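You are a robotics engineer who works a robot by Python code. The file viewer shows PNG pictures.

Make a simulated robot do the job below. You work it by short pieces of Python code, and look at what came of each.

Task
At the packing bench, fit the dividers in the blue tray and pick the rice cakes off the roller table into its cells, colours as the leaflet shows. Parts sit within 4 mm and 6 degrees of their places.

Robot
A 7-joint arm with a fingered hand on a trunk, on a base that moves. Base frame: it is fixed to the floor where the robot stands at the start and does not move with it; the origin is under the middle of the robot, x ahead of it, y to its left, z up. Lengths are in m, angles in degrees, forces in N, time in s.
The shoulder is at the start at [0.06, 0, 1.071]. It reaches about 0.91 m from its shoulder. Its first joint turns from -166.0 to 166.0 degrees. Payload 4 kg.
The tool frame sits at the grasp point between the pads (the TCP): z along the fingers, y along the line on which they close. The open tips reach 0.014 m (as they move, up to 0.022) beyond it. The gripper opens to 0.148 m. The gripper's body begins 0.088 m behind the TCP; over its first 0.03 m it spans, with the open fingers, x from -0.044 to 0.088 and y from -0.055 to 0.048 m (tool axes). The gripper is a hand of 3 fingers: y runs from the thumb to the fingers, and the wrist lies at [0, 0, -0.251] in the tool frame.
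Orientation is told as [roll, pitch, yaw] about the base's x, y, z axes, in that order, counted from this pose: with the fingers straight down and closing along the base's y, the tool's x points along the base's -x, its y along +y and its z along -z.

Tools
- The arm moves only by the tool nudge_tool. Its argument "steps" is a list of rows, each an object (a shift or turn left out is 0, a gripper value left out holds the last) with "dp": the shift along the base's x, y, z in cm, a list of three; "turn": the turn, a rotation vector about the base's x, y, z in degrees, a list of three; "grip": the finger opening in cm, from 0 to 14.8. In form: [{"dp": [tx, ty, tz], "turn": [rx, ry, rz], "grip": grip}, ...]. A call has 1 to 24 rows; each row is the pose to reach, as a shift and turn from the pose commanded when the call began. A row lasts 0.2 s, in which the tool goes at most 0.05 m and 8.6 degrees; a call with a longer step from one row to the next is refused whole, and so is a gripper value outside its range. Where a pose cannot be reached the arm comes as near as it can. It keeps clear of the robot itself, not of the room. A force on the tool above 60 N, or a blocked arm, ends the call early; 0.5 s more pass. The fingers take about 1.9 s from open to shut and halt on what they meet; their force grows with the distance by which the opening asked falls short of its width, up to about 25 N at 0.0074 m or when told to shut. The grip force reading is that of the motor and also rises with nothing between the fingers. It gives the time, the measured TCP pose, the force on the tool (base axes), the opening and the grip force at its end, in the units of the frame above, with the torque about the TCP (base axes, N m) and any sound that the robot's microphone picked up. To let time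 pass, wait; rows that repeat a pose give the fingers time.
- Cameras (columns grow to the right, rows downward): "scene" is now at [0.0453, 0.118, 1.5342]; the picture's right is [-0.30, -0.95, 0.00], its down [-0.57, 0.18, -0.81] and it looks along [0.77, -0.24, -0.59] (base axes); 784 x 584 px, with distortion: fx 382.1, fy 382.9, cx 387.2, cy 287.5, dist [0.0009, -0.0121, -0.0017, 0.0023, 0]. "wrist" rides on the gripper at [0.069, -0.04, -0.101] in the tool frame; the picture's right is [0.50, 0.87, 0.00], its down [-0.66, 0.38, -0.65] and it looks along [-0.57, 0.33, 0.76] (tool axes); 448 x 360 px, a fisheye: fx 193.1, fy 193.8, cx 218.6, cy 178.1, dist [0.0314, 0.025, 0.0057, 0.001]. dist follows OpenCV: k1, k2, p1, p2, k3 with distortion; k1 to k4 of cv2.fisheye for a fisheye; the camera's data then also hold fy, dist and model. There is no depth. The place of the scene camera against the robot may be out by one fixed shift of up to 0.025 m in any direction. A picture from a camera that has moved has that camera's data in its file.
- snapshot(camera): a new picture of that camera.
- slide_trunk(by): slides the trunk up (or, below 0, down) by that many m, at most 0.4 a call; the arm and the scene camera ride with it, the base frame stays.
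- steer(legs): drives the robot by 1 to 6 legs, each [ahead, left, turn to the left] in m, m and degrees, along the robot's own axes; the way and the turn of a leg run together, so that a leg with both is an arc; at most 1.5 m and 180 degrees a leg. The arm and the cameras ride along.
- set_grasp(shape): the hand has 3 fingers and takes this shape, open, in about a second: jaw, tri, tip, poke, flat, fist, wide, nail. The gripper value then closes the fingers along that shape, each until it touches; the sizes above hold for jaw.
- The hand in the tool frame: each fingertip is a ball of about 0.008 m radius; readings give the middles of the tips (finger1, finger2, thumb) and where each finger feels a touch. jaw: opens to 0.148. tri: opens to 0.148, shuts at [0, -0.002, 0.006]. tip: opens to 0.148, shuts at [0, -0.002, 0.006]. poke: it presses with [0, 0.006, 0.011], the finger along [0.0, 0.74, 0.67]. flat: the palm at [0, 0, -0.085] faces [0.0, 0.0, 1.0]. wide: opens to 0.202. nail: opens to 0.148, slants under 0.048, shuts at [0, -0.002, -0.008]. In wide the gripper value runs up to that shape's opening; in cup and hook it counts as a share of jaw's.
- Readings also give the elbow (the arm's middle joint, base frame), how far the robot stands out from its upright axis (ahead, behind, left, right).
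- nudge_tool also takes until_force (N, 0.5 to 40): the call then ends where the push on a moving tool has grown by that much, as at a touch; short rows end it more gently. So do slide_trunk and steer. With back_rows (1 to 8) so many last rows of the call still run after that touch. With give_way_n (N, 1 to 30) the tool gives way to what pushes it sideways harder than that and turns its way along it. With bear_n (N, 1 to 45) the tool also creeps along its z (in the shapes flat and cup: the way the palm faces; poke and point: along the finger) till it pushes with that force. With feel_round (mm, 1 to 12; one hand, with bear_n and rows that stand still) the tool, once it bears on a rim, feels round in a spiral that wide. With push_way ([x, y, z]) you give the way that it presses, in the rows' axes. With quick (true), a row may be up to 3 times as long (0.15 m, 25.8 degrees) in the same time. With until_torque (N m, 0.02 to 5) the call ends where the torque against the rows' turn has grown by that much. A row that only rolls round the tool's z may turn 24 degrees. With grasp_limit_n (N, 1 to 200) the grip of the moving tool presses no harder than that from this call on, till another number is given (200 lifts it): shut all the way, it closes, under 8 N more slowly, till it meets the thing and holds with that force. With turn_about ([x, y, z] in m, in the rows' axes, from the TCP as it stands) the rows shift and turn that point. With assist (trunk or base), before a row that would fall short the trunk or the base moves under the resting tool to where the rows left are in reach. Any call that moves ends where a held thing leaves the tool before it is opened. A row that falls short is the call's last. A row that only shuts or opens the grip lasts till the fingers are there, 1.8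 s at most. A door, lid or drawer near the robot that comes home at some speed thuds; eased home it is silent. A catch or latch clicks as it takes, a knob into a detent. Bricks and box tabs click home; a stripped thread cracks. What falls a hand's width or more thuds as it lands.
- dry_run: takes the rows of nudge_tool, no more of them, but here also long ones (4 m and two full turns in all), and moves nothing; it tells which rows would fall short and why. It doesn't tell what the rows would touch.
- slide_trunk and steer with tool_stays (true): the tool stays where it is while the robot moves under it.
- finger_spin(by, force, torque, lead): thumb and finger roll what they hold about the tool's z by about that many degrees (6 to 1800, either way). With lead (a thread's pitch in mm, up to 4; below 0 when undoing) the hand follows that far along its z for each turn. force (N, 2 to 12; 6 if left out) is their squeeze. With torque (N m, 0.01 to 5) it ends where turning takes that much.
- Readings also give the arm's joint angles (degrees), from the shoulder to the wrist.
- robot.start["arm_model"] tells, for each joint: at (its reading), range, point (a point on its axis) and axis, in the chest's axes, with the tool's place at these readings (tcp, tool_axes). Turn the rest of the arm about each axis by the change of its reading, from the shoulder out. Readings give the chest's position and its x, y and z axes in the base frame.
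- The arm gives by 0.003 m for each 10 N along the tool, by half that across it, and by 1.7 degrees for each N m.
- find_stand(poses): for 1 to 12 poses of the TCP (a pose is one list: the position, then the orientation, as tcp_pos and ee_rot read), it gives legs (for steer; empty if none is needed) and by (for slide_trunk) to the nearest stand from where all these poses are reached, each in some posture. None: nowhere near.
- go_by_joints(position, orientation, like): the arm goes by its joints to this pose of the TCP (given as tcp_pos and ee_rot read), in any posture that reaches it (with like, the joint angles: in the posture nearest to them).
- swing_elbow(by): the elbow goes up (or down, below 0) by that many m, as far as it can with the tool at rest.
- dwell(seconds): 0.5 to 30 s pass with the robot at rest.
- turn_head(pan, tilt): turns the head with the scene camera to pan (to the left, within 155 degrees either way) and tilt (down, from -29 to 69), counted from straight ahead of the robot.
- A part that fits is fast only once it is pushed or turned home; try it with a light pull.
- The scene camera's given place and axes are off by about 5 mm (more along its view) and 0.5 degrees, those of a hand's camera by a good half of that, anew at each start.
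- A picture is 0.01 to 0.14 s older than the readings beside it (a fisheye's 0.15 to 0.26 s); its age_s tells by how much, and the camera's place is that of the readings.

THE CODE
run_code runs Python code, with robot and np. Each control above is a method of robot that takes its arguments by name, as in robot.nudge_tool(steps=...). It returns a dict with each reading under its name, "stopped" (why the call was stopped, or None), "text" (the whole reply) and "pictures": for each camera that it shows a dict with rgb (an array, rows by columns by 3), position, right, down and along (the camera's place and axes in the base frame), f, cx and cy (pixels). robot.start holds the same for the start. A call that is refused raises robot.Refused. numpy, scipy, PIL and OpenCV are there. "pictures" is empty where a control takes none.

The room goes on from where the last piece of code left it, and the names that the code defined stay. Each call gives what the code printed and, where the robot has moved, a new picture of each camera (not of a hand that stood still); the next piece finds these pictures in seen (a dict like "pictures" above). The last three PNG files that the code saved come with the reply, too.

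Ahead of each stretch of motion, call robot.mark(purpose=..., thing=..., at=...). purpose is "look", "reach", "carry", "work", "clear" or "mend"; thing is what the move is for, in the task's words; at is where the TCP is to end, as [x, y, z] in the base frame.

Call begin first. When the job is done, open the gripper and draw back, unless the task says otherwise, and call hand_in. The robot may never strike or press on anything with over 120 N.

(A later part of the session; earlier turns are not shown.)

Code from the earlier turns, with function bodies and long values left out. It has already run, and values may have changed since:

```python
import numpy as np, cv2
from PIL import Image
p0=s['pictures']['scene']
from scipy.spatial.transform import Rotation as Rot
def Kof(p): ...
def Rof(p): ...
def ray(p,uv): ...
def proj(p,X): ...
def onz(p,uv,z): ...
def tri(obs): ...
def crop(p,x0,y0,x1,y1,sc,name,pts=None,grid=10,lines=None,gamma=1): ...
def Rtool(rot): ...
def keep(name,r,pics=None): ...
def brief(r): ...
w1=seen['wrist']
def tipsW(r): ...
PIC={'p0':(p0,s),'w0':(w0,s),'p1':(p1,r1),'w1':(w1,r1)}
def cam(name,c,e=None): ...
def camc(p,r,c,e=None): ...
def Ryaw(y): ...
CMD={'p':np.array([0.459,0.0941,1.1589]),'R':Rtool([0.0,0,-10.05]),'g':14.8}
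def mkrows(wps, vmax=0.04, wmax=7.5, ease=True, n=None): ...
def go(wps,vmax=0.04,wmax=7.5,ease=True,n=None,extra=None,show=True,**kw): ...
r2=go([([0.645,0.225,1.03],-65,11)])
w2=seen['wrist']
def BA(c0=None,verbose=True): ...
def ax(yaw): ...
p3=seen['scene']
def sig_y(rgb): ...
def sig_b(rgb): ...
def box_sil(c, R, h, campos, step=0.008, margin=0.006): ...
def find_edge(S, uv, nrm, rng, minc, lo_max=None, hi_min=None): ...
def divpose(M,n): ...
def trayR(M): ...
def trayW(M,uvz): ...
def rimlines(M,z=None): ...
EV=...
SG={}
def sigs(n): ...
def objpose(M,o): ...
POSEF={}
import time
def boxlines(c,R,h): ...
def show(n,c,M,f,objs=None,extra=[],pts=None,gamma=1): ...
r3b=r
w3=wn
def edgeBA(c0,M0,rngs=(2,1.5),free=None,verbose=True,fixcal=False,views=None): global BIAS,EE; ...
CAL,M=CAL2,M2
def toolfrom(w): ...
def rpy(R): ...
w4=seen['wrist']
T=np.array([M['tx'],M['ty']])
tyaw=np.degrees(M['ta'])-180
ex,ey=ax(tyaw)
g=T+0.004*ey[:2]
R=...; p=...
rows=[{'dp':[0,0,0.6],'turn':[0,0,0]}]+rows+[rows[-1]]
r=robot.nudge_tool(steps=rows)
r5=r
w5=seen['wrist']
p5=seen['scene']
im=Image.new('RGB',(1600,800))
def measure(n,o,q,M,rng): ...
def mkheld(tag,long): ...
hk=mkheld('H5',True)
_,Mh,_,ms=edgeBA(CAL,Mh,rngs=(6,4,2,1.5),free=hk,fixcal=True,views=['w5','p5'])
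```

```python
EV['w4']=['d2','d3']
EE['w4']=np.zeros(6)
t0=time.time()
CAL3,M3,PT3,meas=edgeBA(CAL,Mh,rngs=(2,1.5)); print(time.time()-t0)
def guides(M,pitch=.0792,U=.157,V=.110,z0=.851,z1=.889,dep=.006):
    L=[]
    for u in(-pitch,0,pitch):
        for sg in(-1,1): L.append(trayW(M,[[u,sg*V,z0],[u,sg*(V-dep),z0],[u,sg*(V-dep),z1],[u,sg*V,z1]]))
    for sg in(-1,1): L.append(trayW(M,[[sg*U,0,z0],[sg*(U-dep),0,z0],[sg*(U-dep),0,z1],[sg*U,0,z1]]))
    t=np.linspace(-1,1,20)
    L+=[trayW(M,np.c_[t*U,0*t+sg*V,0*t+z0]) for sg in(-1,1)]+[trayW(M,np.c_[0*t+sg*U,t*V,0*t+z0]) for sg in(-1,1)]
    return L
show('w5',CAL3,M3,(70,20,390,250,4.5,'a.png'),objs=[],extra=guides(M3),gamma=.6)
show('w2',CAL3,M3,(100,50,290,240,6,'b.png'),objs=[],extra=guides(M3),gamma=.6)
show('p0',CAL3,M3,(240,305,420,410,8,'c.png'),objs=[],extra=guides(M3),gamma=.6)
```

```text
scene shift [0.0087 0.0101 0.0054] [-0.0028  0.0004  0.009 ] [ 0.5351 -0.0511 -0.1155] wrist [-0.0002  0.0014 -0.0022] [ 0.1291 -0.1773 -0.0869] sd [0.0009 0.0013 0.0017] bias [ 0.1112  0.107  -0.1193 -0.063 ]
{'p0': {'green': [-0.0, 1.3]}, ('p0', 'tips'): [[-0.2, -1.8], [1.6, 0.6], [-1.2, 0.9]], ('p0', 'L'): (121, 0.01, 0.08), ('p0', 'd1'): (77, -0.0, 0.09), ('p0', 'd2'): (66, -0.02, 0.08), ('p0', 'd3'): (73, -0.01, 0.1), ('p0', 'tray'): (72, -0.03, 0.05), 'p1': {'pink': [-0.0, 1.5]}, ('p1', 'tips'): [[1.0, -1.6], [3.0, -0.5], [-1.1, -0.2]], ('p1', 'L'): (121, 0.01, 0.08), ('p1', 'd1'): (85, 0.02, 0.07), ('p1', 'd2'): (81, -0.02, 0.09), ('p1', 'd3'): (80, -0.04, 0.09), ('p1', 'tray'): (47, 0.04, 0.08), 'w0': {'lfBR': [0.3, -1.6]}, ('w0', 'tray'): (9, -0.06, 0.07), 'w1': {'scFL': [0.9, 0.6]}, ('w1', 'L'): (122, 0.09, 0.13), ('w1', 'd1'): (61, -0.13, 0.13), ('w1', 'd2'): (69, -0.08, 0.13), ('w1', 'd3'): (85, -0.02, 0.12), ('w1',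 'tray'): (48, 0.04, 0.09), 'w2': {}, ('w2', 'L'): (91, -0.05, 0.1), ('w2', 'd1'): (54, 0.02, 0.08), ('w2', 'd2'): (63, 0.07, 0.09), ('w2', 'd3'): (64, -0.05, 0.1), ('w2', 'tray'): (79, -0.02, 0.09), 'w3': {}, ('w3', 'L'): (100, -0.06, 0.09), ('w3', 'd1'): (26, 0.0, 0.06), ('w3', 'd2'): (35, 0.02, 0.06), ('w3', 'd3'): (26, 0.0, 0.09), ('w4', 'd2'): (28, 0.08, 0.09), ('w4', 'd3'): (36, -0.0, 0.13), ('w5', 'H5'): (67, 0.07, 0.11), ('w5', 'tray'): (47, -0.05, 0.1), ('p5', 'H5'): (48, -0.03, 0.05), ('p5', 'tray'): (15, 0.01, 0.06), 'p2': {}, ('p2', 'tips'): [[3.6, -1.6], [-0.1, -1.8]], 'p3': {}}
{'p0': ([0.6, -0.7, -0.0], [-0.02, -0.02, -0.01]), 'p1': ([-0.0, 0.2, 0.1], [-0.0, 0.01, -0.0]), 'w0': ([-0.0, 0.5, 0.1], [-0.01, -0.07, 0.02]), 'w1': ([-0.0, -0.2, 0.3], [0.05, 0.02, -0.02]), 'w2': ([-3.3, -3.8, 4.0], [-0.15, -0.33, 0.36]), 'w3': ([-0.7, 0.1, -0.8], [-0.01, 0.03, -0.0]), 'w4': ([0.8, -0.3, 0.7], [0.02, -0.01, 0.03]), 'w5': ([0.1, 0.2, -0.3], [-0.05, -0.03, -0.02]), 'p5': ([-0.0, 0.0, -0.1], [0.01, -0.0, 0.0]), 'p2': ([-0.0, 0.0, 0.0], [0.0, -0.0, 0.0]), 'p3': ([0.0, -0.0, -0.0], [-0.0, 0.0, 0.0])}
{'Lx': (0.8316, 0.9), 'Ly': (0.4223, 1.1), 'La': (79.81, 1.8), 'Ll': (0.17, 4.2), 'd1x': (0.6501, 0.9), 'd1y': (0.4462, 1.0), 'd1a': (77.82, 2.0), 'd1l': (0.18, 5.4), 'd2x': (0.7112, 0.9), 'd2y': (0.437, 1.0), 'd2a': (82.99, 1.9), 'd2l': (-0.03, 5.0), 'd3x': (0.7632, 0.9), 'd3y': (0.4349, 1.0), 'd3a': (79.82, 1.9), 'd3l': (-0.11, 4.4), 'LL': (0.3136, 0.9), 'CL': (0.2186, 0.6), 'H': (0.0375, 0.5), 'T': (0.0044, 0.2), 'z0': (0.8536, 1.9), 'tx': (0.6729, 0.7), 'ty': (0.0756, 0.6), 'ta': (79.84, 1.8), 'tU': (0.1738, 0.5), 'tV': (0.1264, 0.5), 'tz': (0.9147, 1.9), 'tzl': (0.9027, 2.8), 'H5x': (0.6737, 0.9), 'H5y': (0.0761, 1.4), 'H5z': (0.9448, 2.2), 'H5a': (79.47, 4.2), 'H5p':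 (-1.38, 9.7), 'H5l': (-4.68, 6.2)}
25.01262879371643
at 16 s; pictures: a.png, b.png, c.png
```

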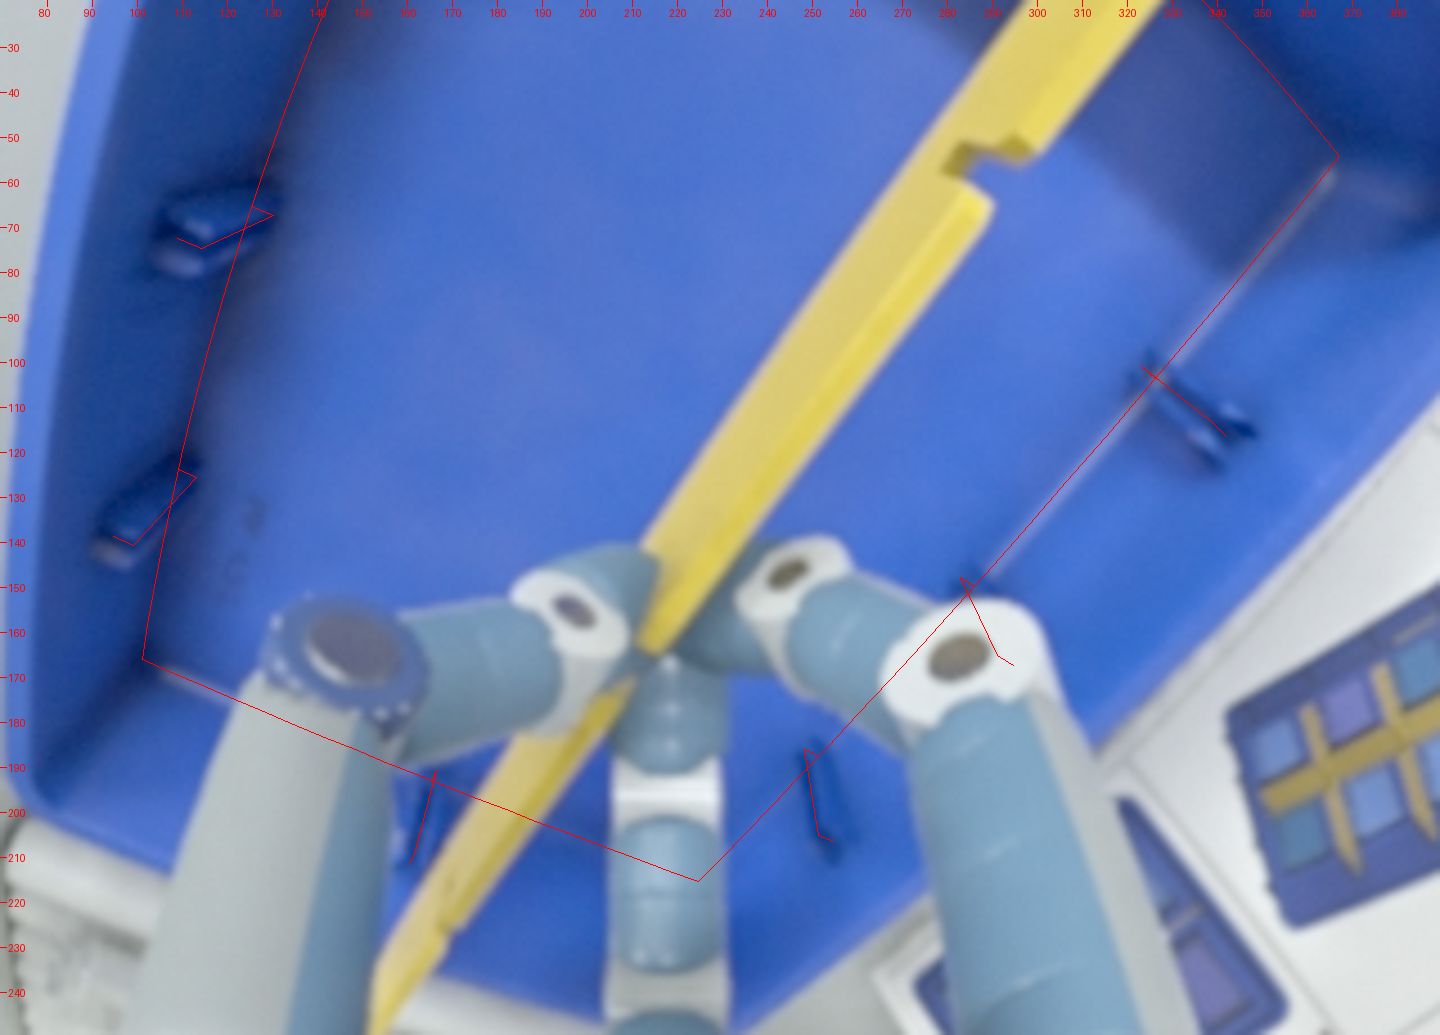

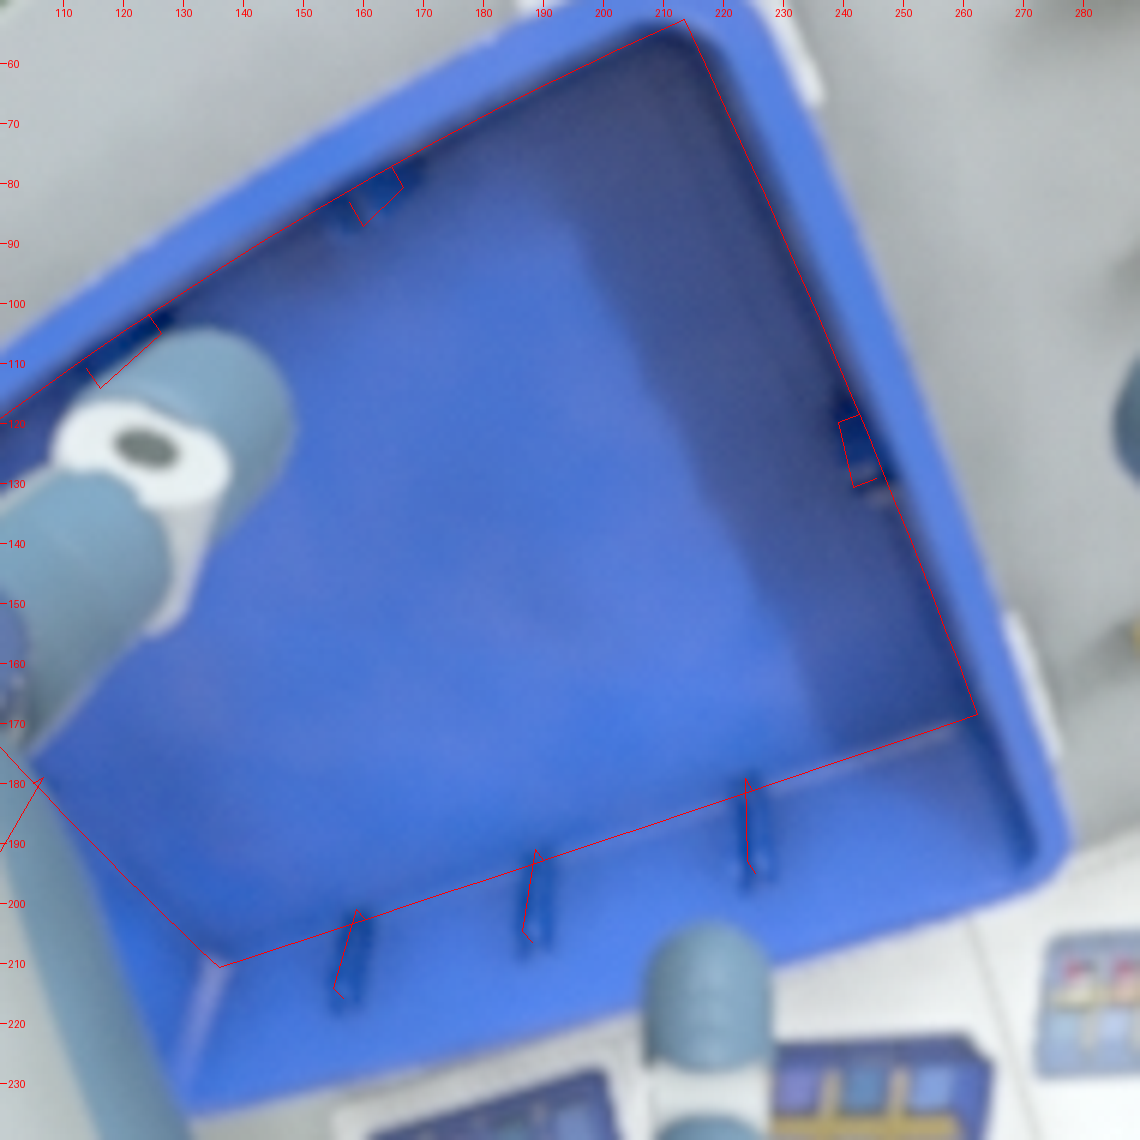

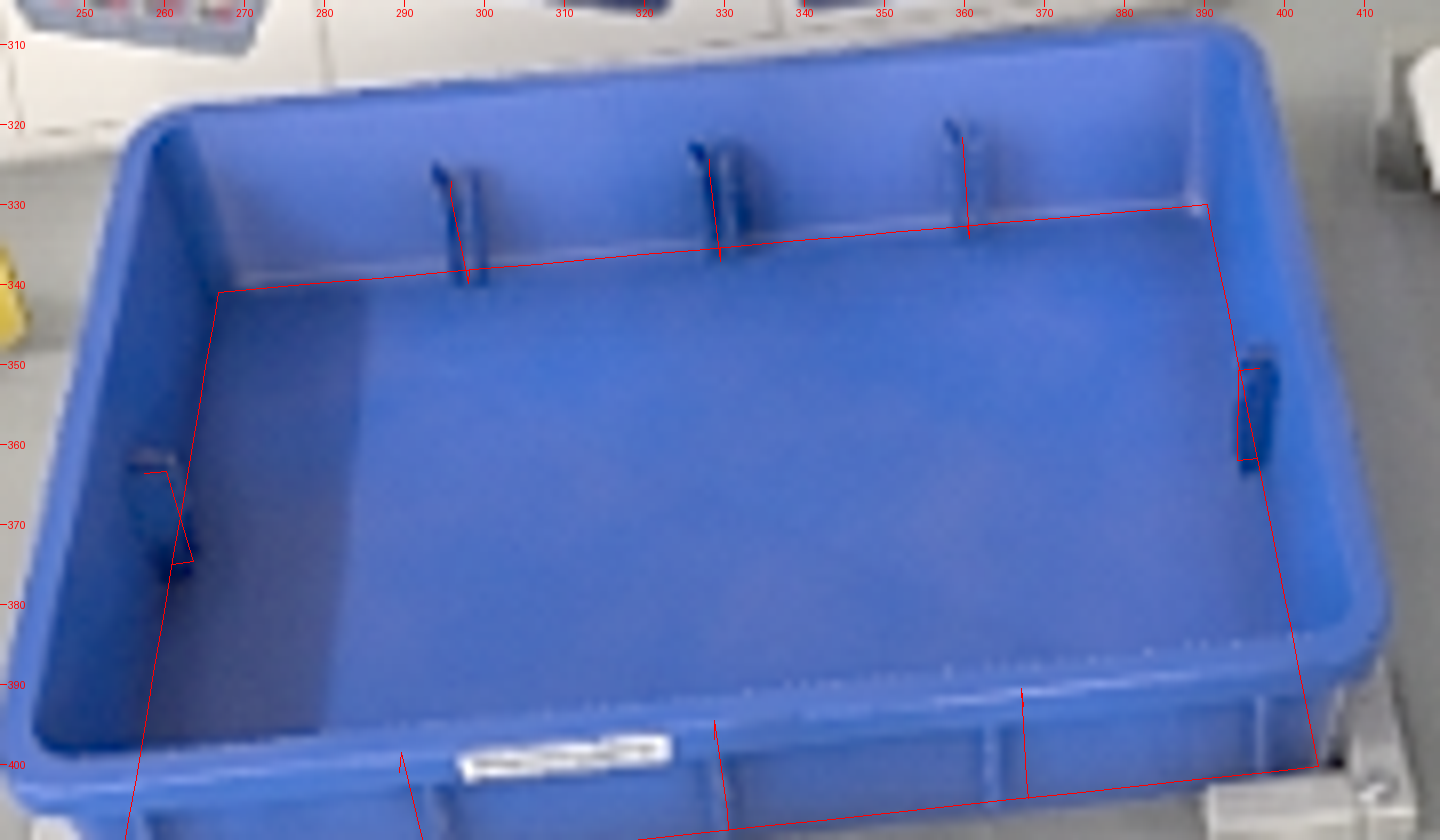

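```python
CAL,M=CAL3,M3
def retarget(held,cen,Rt):
    # commanded pose that brings the held object (c,R) to (cen,Rt)
    c,R,h=held; dR=Rt@R.T
    return np.array(cen)+dR@(CMD['p']-c),dR@CMD['R']
Rz=lambda a:Rot.from_euler('z',a).as_matrix()
p,R=retarget(objpose(M,'H5'),[M['tx'],M['ty'],0.919],Rz(M['ta']))
pm,_=retarget(objpose(M,'H5'),[M['tx'],M['ty'],0.938],Rz(M['ta']))
print(p,rpy(R))
r=go([(pm,R),(p,R)],vmax=0.012,wmax=3,extra=[{},{}])
```

```text
[0.678  0.074  0.9318] [ -4.6864  -1.3461 -99.6633]
time_s: 17.2
tcp_pos: [0.6801, 0.0721, 0.9319]
ee_rot: [-4.7, -1.6, -99.9]
force: [0.0, 0.1, -0.7]
mean force: [0.07, 0.01, -0.87]
torque: [0.0, 0.01, 0.01]
width: 0.0047
grip_force: 25.4
shape: jaw
fingertips: [[0.0054, 0.0026, 0.0034], [-0.0055, 0.003, 0.0037], [-0.0007, -0.0053, 0.0033]]
touch: [-, -, [-0.0001, -0.0047, 0.0056]]
joint angles: [-5.2, 36.5, -36.1, 93.3, 19.7, 61.0, -36.4]
elbow: [0.4975, 0.2874, 1.3223]
joints allow a turn about the tool's z of: [240.0, -190.0]
trunk travel left (down, up): [-0.506, 0.084]
robot x, y, heading: [0.2159, 0.338, -10.1]
stands out: [0.579, 0.347, 0.326, 0.324]
chest position: [0.2153, 0.3369, 1.0716]
chest axes: [[0.9845, -0.1756, -0.0001], [0.1756, 0.9845, 0.0], [0.0001, 0.0, 1.0]]
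head pan, tilt: [-8.1, 50.0]
cmd [0.678  0.074  0.9318] err mm [ 2.1 -1.9  0.1]
at 17 s; pictures: scene, wrist
```

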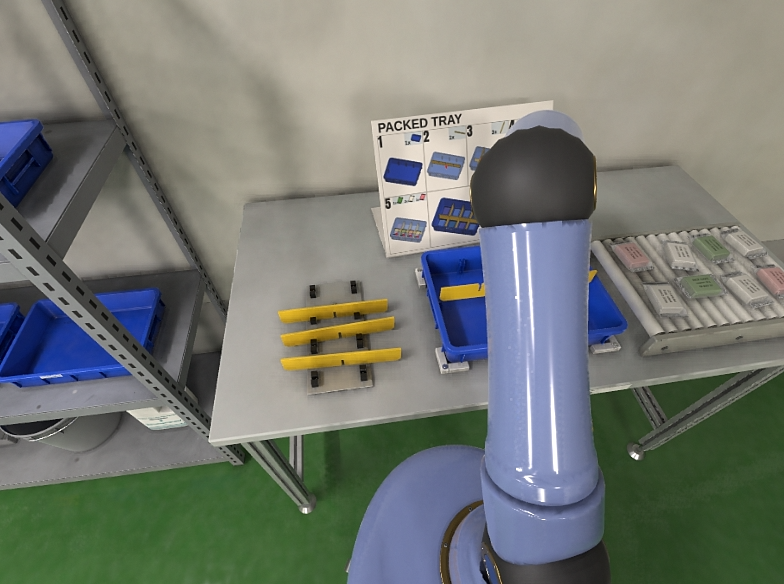

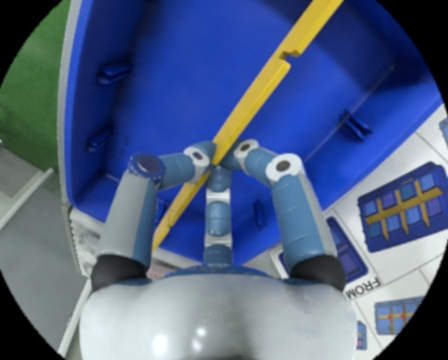

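```python
def addview(i,r,objs,pics=None):
    pics=pics or seen
    for k,n in(('wrist','w%s'%i),('scene','p%s'%i)):
        PIC[n]=(pics[k],r); EV[n]=list(objs); SG.pop(n,None); EE[n]=np.zeros(6)
def setheld(M,tag,c,R):
    a,p,l=Rot.from_matrix(R).as_euler('ZYX'); M.update({tag+'x':c[0],tag+'y':c[1],tag+'z':c[2],tag+'a':a,tag+'p':p,tag+'l':l})
def intray(M,X): return (np.array(X).reshape(-1,3)-[M['tx'],M['ty'],0])@trayR(M)
def report(M,tag):
    c,R,h=objpose(M,tag); e=[c+R@(h*[sx,0,sz]) for sx in(1,-1) for sz in(-1,1)]
    print('ends (u,v,z) mm: +bottom,+top,-bottom,-top\n',np.round(intray(M,e)*1000,1))
addview(6,r,['H6','tray']); hk=mkheld('H6',True); Mh=dict(M); setheld(Mh,'H6',[M['tx'],M['ty'],0.919],Rz(M['ta']))
_,Mh,_,ms=edgeBA(CAL,Mh,rngs=(4,2,1.5),free=hk,fixcal=True,views=['w6','p6']); report(Mh,'H6')
print(toolfrom(seen['wrist'])[0],rpy(toolfrom(seen['wrist'])[1]))
show('w6',CAL,Mh,(50,0,448,290,3.5,'b.png'),extra=guides(M),gamma=.7); show('p6',CAL,Mh,(410,235,635,365,6.5,'c.png'),extra=guides(M))
```

```text
{('w6', 'H6'): (75, 0.06, 0.11), ('w6', 'tray'): (44, -0.06, 0.07), ('p6', 'H6'): (42, -0.04, 0.06), ('p6', 'tray'): (11, 0.01, 0.08)}
{'w6': ([-0.0, 0.1, -1.2], [-0.03, -0.01, 0.02]), 'p6': ([0.0, 0.0, -0.1], [0.01, 0.01, 0.01])}
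{'H6x': (0.6736, 0.3), 'H6y': (0.075, 1.1), 'H6z': (0.9195, 0.9), 'H6a': (79.34, 1.7), 'H6p': (0.58, 5.5), 'H6l': (-0.12, 3.7)}
ends (u,v,z) mm: +bottom,+top,-bottom,-top
 [[ 156.1    2.2  899.1]
 [ 156.5    2.1  936.6]
 [-157.4   -0.6  902.3]
 [-157.    -0.6  939.8]]
[0.6794 0.0727 0.9331] [ -4.6532  -1.4978 -99.9586]
at 17 s; pictures: b.png, c.png
```

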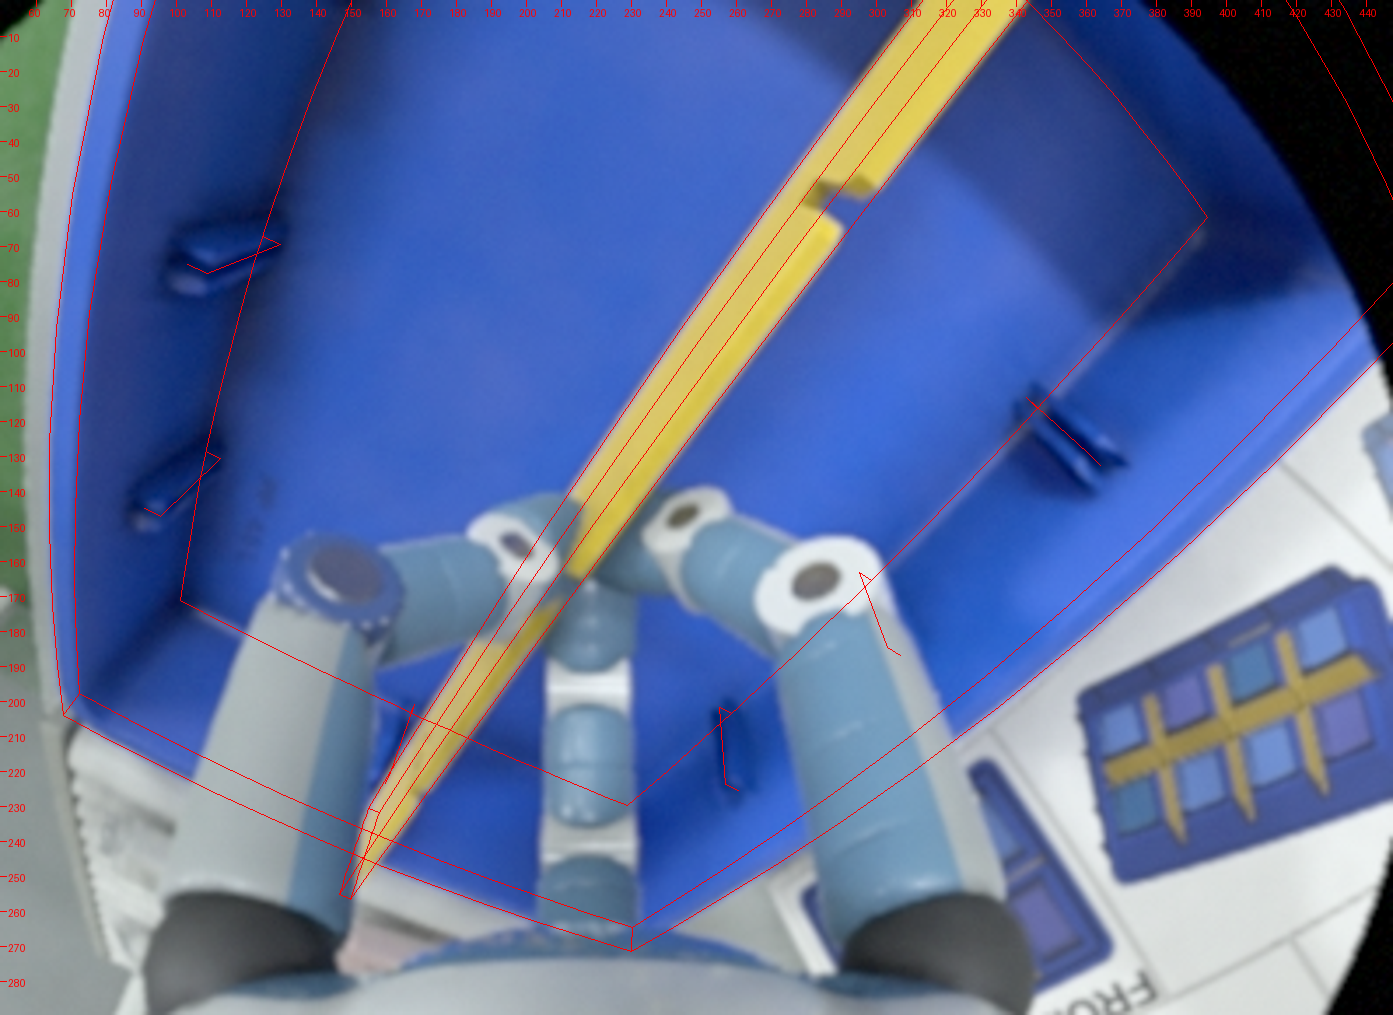

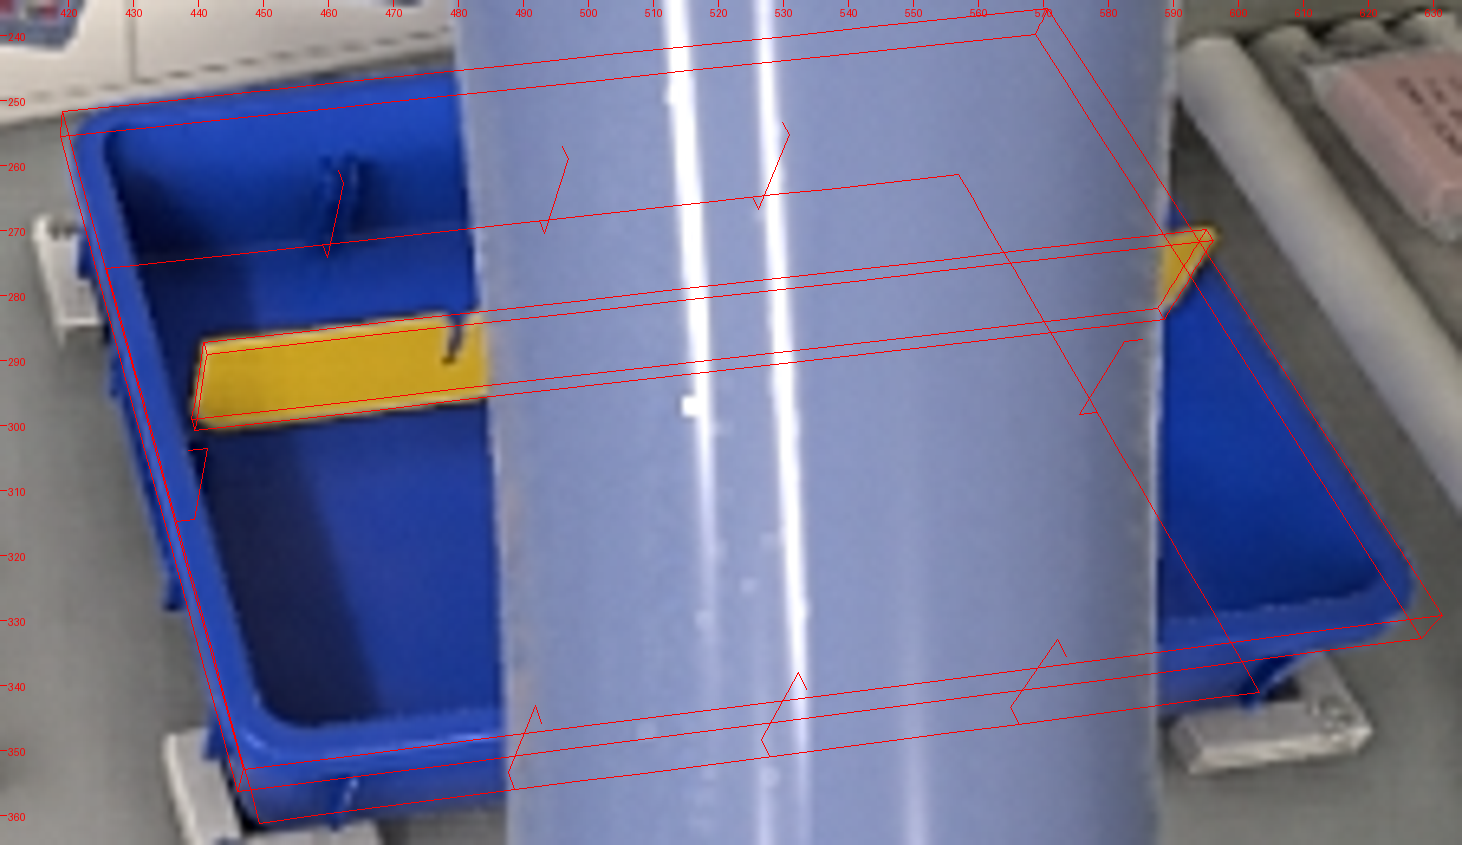

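```python
held=objpose(Mh,'H6')
p1_,R=retarget(held,[M['tx'],M['ty'],0.914],Rz(M['ta'])); p2_,_=retarget(held,[M['tx'],M['ty'],0.892],Rz(M['ta']))
r=go([(p1_,R),(p2_,R)],vmax=0.005,wmax=0.7,ease=False,extra=[{},{}],until_force=3)
```

```text
time_s: 19.0
tcp_pos: [0.676, 0.0748, 0.9043]
ee_rot: [-4.7, -1.1, -99.4]
force: [0.0, 0.0, -0.1]
mean force: [0.24, -0.49, -0.48]
torque: [-0.01, 0.02, 0.03]
width: 0.0047
grip_force: 25.3
shape: jaw
fingertips: [[0.0054, 0.0026, 0.0034], [-0.0055, 0.003, 0.0037], [-0.0007, -0.0053, 0.0033]]
touch: [-, -, [0.001, -0.0048, 0.0051]]
joint angles: [-4.0, 38.6, -34.3, 95.1, 21.1, 57.4, -37.9]
elbow: [0.5055, 0.2823, 1.3168]
joints allow a turn about the tool's z of: [240.0, -190.0]
trunk travel left (down, up): [-0.506, 0.084]
robot x, y, heading: [0.2159, 0.338, -10.1]
stands out: [0.578, 0.347, 0.326, 0.324]
chest position: [0.2153, 0.3369, 1.0716]
chest axes: [[0.9845, -0.1756, -0.0001], [0.1756, 0.9845, 0.0], [0.0001, 0.0, 1.0]]
head pan, tilt: [-8.1, 49.9]
cmd [0.6773 0.0746 0.9043] err mm [-1.3  0.2 -0. ]
at 19 s; pictures: scene, wrist
```

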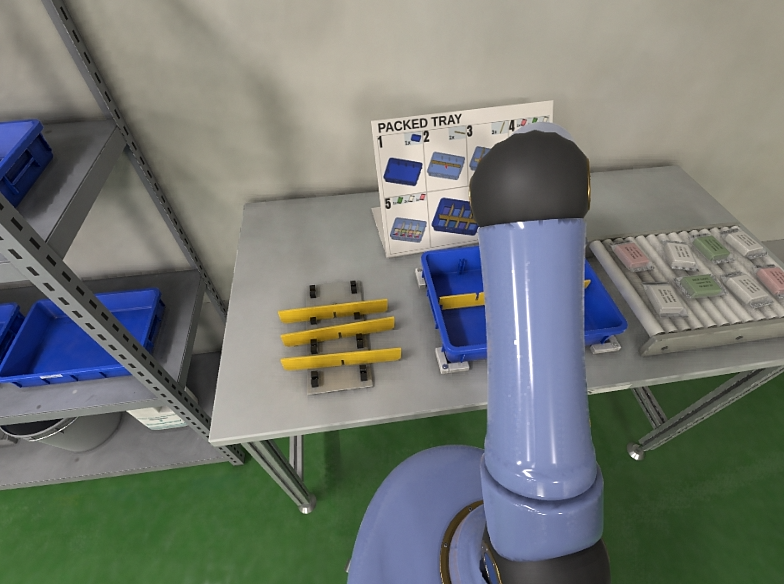

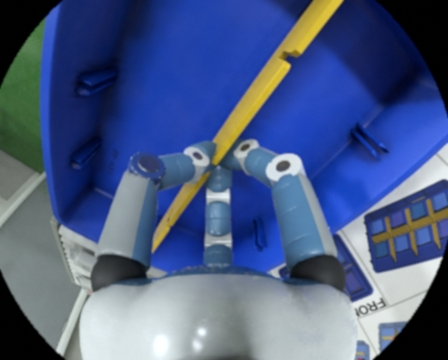

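```python
addview(7,r,['H7','tray']); hk=mkheld('H7',True); Mh=dict(M); setheld(Mh,'H7',[M['tx'],M['ty'],0.892],Rz(M['ta']))
_,Mh,_,ms=edgeBA(CAL,Mh,rngs=(3,1.5),free=hk,fixcal=True,views=['w7','p7']); report(Mh,'H7')
show('w7',CAL,Mh,(125,180,205,270,10,'b.png'),objs=[],gamma=.6); show('p7',CAL,Mh,(420,265,615,325,7.5,'c.png'),objs=[],gamma=.6)
```

```text
{('w7', 'H7'): (64, 0.04, 0.1), ('w7', 'tray'): (29, 0.02, 0.15), ('p7', 'H7'): (36, -0.11, 0.11), ('p7', 'tray'): (13, 0.03, 0.06)}
{'w7': ([0.7, -0.5, 0.4], [0.07, 0.0, -0.0]), 'p7': ([-0.0, -0.0, -0.1], [0.01, 0.01, 0.01])}
{'H7x': (0.6725, 0.4), 'H7y': (0.0761, 1.0), 'H7z': (0.8914, 1.1), 'H7a': (79.91, 2.6), 'H7p': (-0.25, 8.1), 'H7l': (-0.4, 4.1)}
ends (u,v,z) mm: +bottom,+top,-bottom,-top
 [[ 157.3   -0.5  873.3]
 [ 157.1   -0.7  910.9]
 [-156.3   -0.1  871.9]
 [-156.4   -0.4  909.5]]
at 19 s; pictures: b.png, c.png
```

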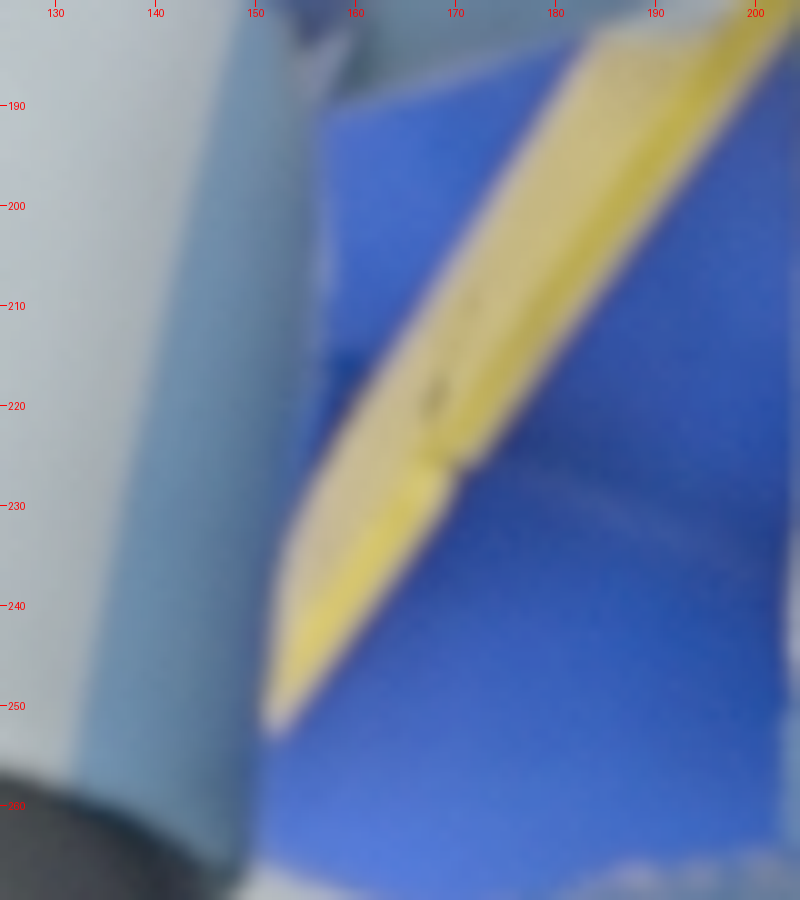

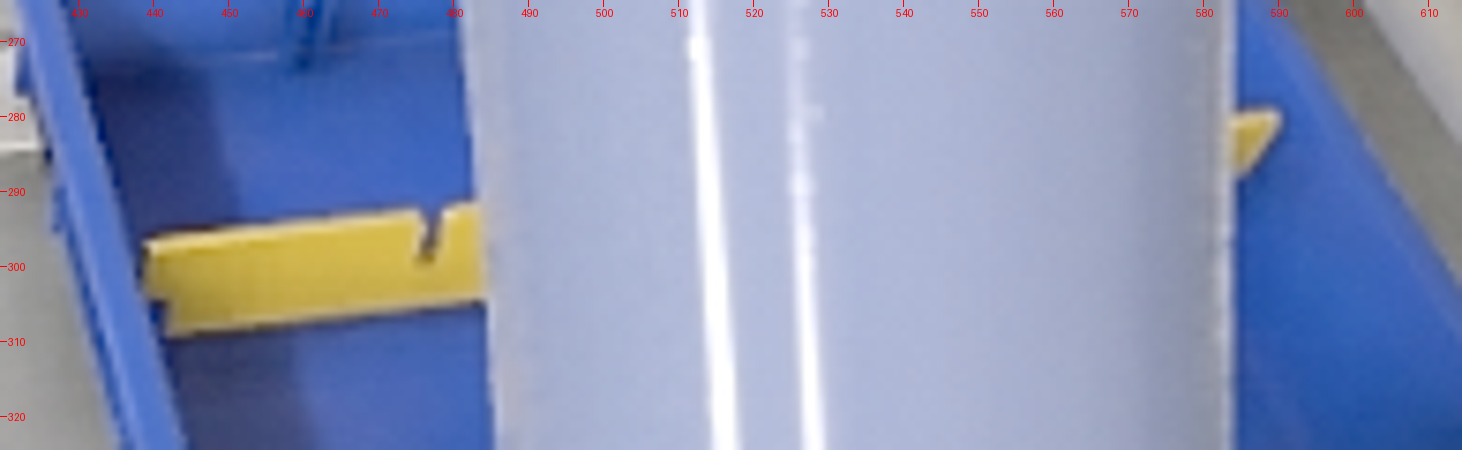

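```python
p=CMD['p'].copy()
r=go([(p+[0.0003,0,-0.016],CMD['R']),(p+[0.0003,0,-0.027],CMD['R'])],vmax=0.003,ease=False,until_force=6)
```

```text
time_s: 21.6
tcp_pos: [0.6762, 0.074, 0.8831]
ee_rot: [-4.7, -1.1, -99.4]
force: [-1.1, 0.2, 1.7]
torque: [-0.01, 0.04, -0.01]
width: 0.0047
grip_force: 25.2
shape: jaw
fingertips: [[0.0054, 0.0026, 0.0034], [-0.0055, 0.003, 0.0037], [-0.0007, -0.0053, 0.0033]]
touch: [-, -, [-0.0003, -0.0042, 0.0051]]
joint angles: [-3.1, 40.6, -33.0, 95.7, 22.1, 54.8, -38.4]
elbow: [0.5127, 0.2733, 1.3075]
joints allow a turn about the tool's z of: [240.0, -190.0]
trunk travel left (down, up): [-0.507, 0.083]
robot x, y, heading: [0.2159, 0.338, -10.1]
stands out: [0.58, 0.347, 0.326, 0.324]
chest position: [0.2152, 0.337, 1.0716]
chest axes: [[0.9845, -0.1756, 0.0], [0.1756, 0.9845, -0.0001], [0.0, 0.0, 1.0]]
head pan, tilt: [-8.1, 49.9]
stopped in row 10: the force on the tool changed by as much as was asked; the commanded pose now lies on the row's line, as far along as the tool got
cmd [0.6762 0.074  0.8831] err mm [0. 0. 0.]
at 22 s; pictures: scene, wrist
```

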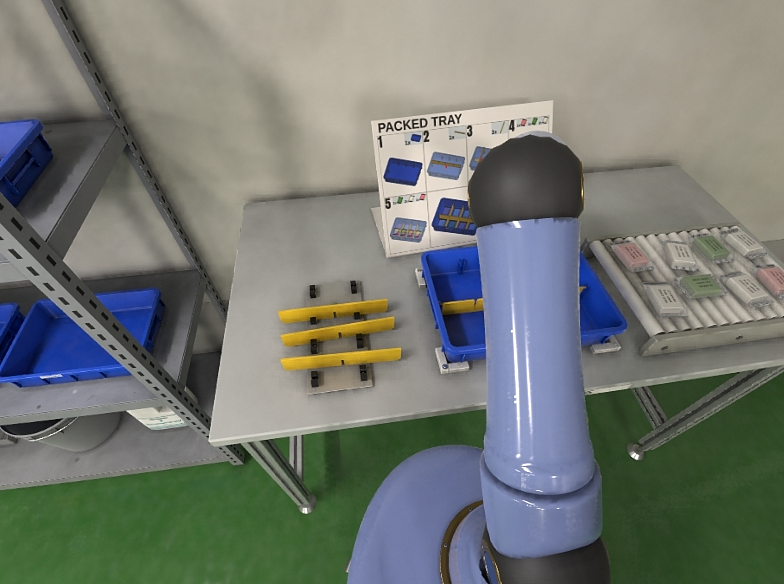

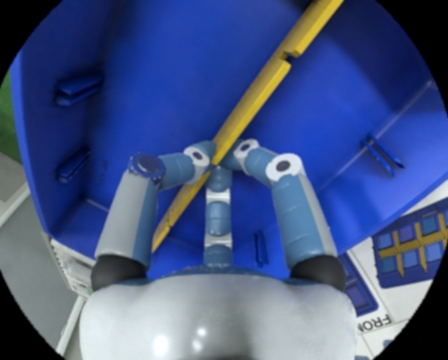

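```python
addview(8,r,['H8','tray'])
robot.mark(purpose='clear',thing='long divider',at=[0.676,0.085,0.96])
r=robot.nudge_tool(steps=[{'grip':3.4}]); CMD['g']=3.4; print(r['text'])
```

```text
time_s: 22.9
tcp_pos: [0.6761, 0.0739, 0.8828]
ee_rot: [-4.7, -1.1, -99.4]
force: [-0.1, 0.1, -0.3]
mean force: [1.48, -0.24, 0.08]
torque: [0.04, -0.01, 0.01]
width: 0.0347
grip_force: 0.0
shape: jaw
fingertips: [[0.0215, 0.0133, 0.0053], [-0.0214, 0.0113, 0.0066], [0.0004, -0.0258, 0.005]]
joint angles: [-3.1, 40.6, -33.0, 95.7, 22.2, 54.7, -38.5]
elbow: [0.5127, 0.2733, 1.3075]
joints allow a turn about the tool's z of: [240.0, -190.0]
trunk travel left (down, up): [-0.507, 0.083]
robot x, y, heading: [0.2158, 0.338, -10.1]
stands out: [0.579, 0.348, 0.326, 0.324]
chest position: [0.2152, 0.337, 1.0716]
chest axes: [[0.9844, -0.1757, 0.0], [0.1757, 0.9844, 0.0], [0.0, 0.0, 1.0]]
head pan, tilt: [-8.1, 49.9]
at 23 s; pictures: scene, wrist
```

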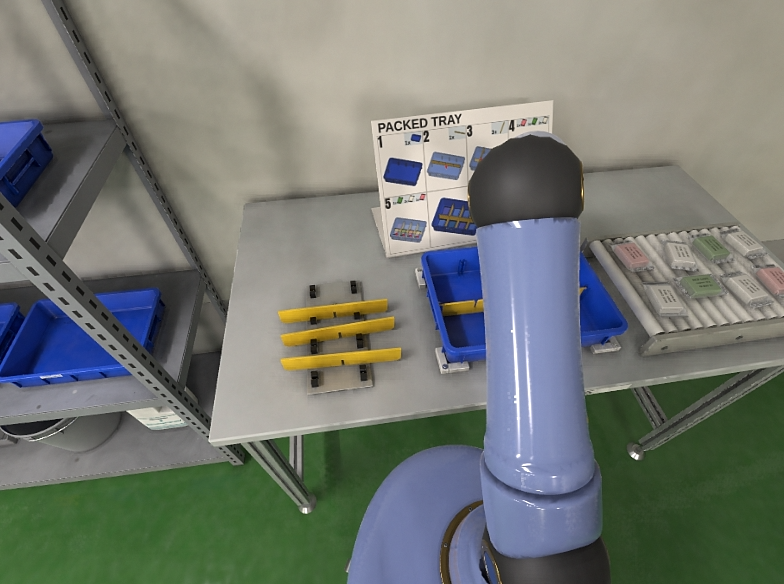

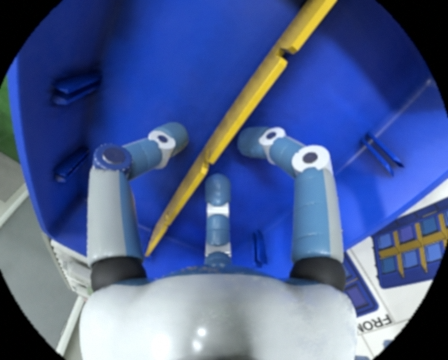

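```python
r9=r; addview(9,r,['H9','tray']); hk=mkheld('H9',True); Mh=dict(M); setheld(Mh,'H9',[M['tx'],M['ty'],0.870],Rz(M['ta']))
_,Mh,_,ms=edgeBA(CAL,Mh,rngs=(3,1.5),free=hk,fixcal=True,views=['w9','p9']); report(Mh,'H9')
def toolcam():
    q=cam('w3',CAL); t,R=toolfrom(PIC['w3'][0]); q=dict(q); q['position']=R.T@(q['position']-t); q['right'],q['down'],q['along']=Rof(q)@R; return q
qt=toolcam(); print(qt['position'])
def onplane(q,uv,n,d):
    v=ray(q,uv); t=(d-q['position']@n)/(v@n); return q['position']+v*t[:,None]
for n,uv in(('w0',[(100.5,114),(92.5,153.5)]),('w2',[(123.7,124.3),(84.5,154.5)]),('w3',[(167.3,141.7),(116.5,155.3)]),('w4',[(189.5,150),(143,161.7)])):
    for off in(.008,.010):
        print(n,PIC[n][1]['width'],'tip',PIC[n][1]['fingertips'][2],off,np.round(onplane(qt,uv,np.array([1.,0,0]),off)[:,1:],4).tolist())
crop(w3,80,110,345,290,5.5,'a.png',pts=proj(qt,r3b['fingertips']))
crop(w2,50,90,385,290,4.4,'b.png',pts=proj(qt,r2['fingertips']))
```

```text
{('w9', 'H9'): (51, -0.02, 0.09), ('w9', 'tray'): (21, 0.03, 0.15), ('p9', 'H9'): (26, 0.01, 0.06), ('p9', 'tray'): (10, 0.03, 0.11)}
{'w9': ([1.4, -0.4, -0.9], [0.04, -0.07, -0.02]), 'p9': ([0.2, -0.0, 0.2], [-0.05, 0.0, 0.02])}
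{'H9x': (0.6721, 0.5), 'H9y': (0.0805, 2.2), 'H9z': (0.871, 1.1), 'H9a': (80.11, 2.7), 'H9p': (-0.65, 8.5), 'H9l': (1.25, 14.1)}
ends (u,v,z) mm: +bottom,+top,-bottom,-top
 [[ 161.7   -2.8  854. ]
 [ 161.2   -2.   891.5]
 [-151.9   -1.3  850.4]
 [-152.3   -0.5  888. ]]
[ 0.0696 -0.0403 -0.1035]
w0 0.1479 tip [0.0001, -0.0814, 0.0065] 0.008 [[-0.08, -0.0108], [-0.0676, -0.0415]]
w0 0.1479 tip [0.0001, -0.0814, 0.0065] 0.01 [[-0.0788, -0.0138], [-0.0667, -0.0435]]
w2 0.1064 tip [0.0, -0.0633, 0.0062] 0.008 [[-0.065, -0.011], [-0.0703, -0.044]]
w2 0.1064 tip [0.0, -0.0633, 0.0062] 0.01 [[-0.0642, -0.014], [-0.0693, -0.0459]]
w3 0.0393 tip [-0.0005, -0.0274, 0.0061] 0.008 [[-0.0383, -0.0092], [-0.0579, -0.0364]]
w3 0.0393 tip [-0.0005, -0.0274, 0.0061] 0.01 [[-0.0383, -0.0122], [-0.0573, -0.0386]]
w4 0.0047 tip [0.0, -0.0113, 0.0061] 0.008 [[-0.0243, -0.0075], [-0.0455, -0.0332]]
w4 0.0047 tip [0.0, -0.0113, 0.0061] 0.01 [[-0.0248, -0.0106], [-0.0453, -0.0355]]
at 23 s; pictures: a.png, b.png
```

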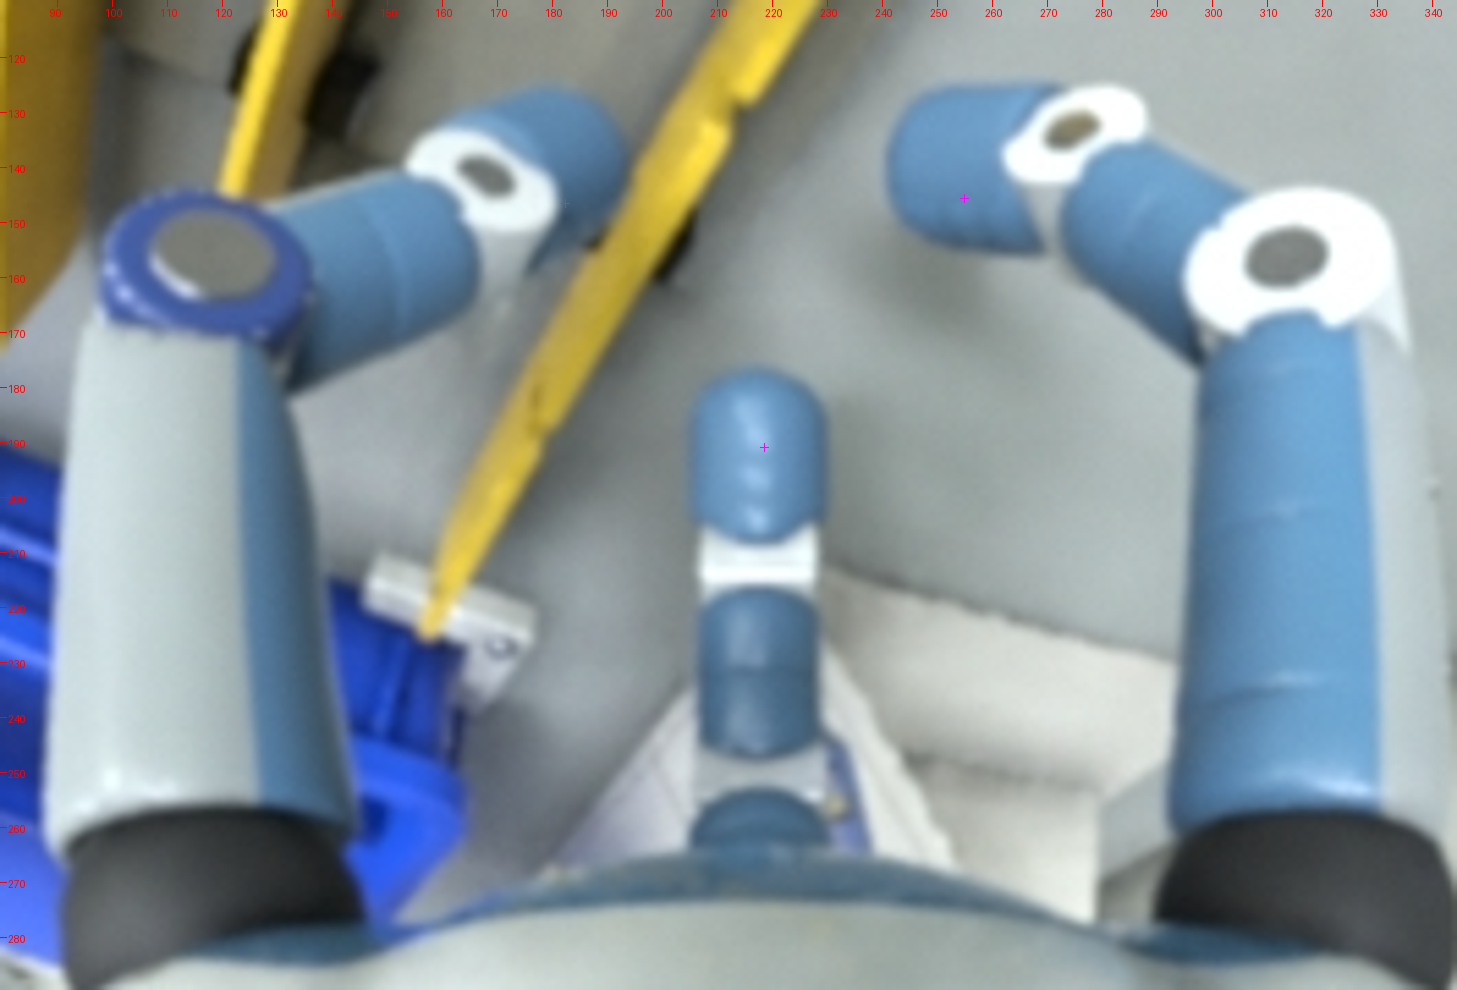

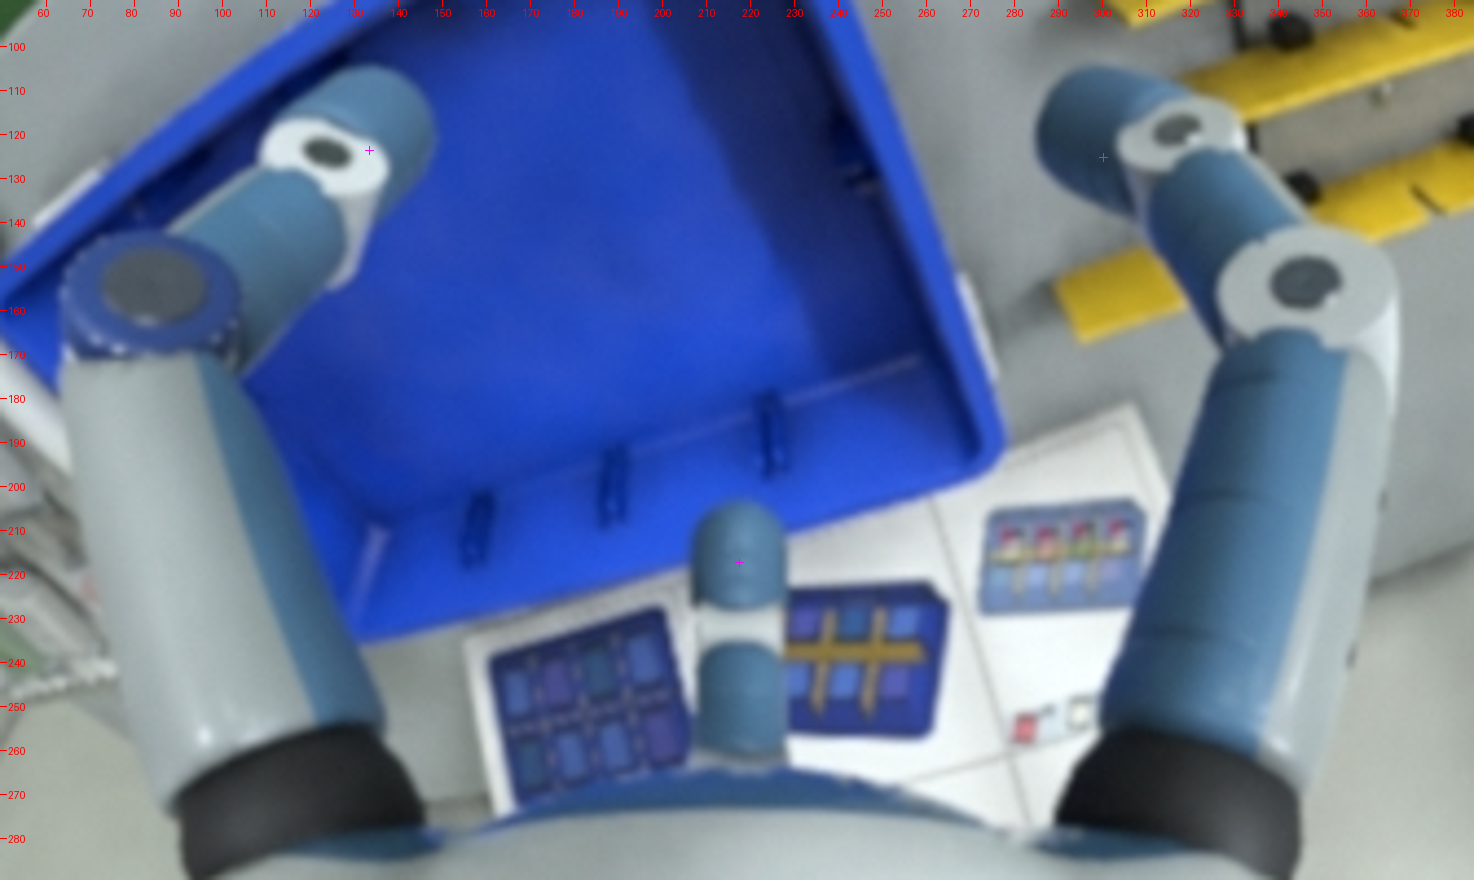

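```python
q=cam('p3',CAL)
crop(p3,605,232,725,322,12,'a.png')
crop(p0,425,305,525,382,13,'b.png')
crop(w1,0,40,110,170,10,'c.png')
```

```text
at 23 s; pictures: a.png, b.png, c.png
```

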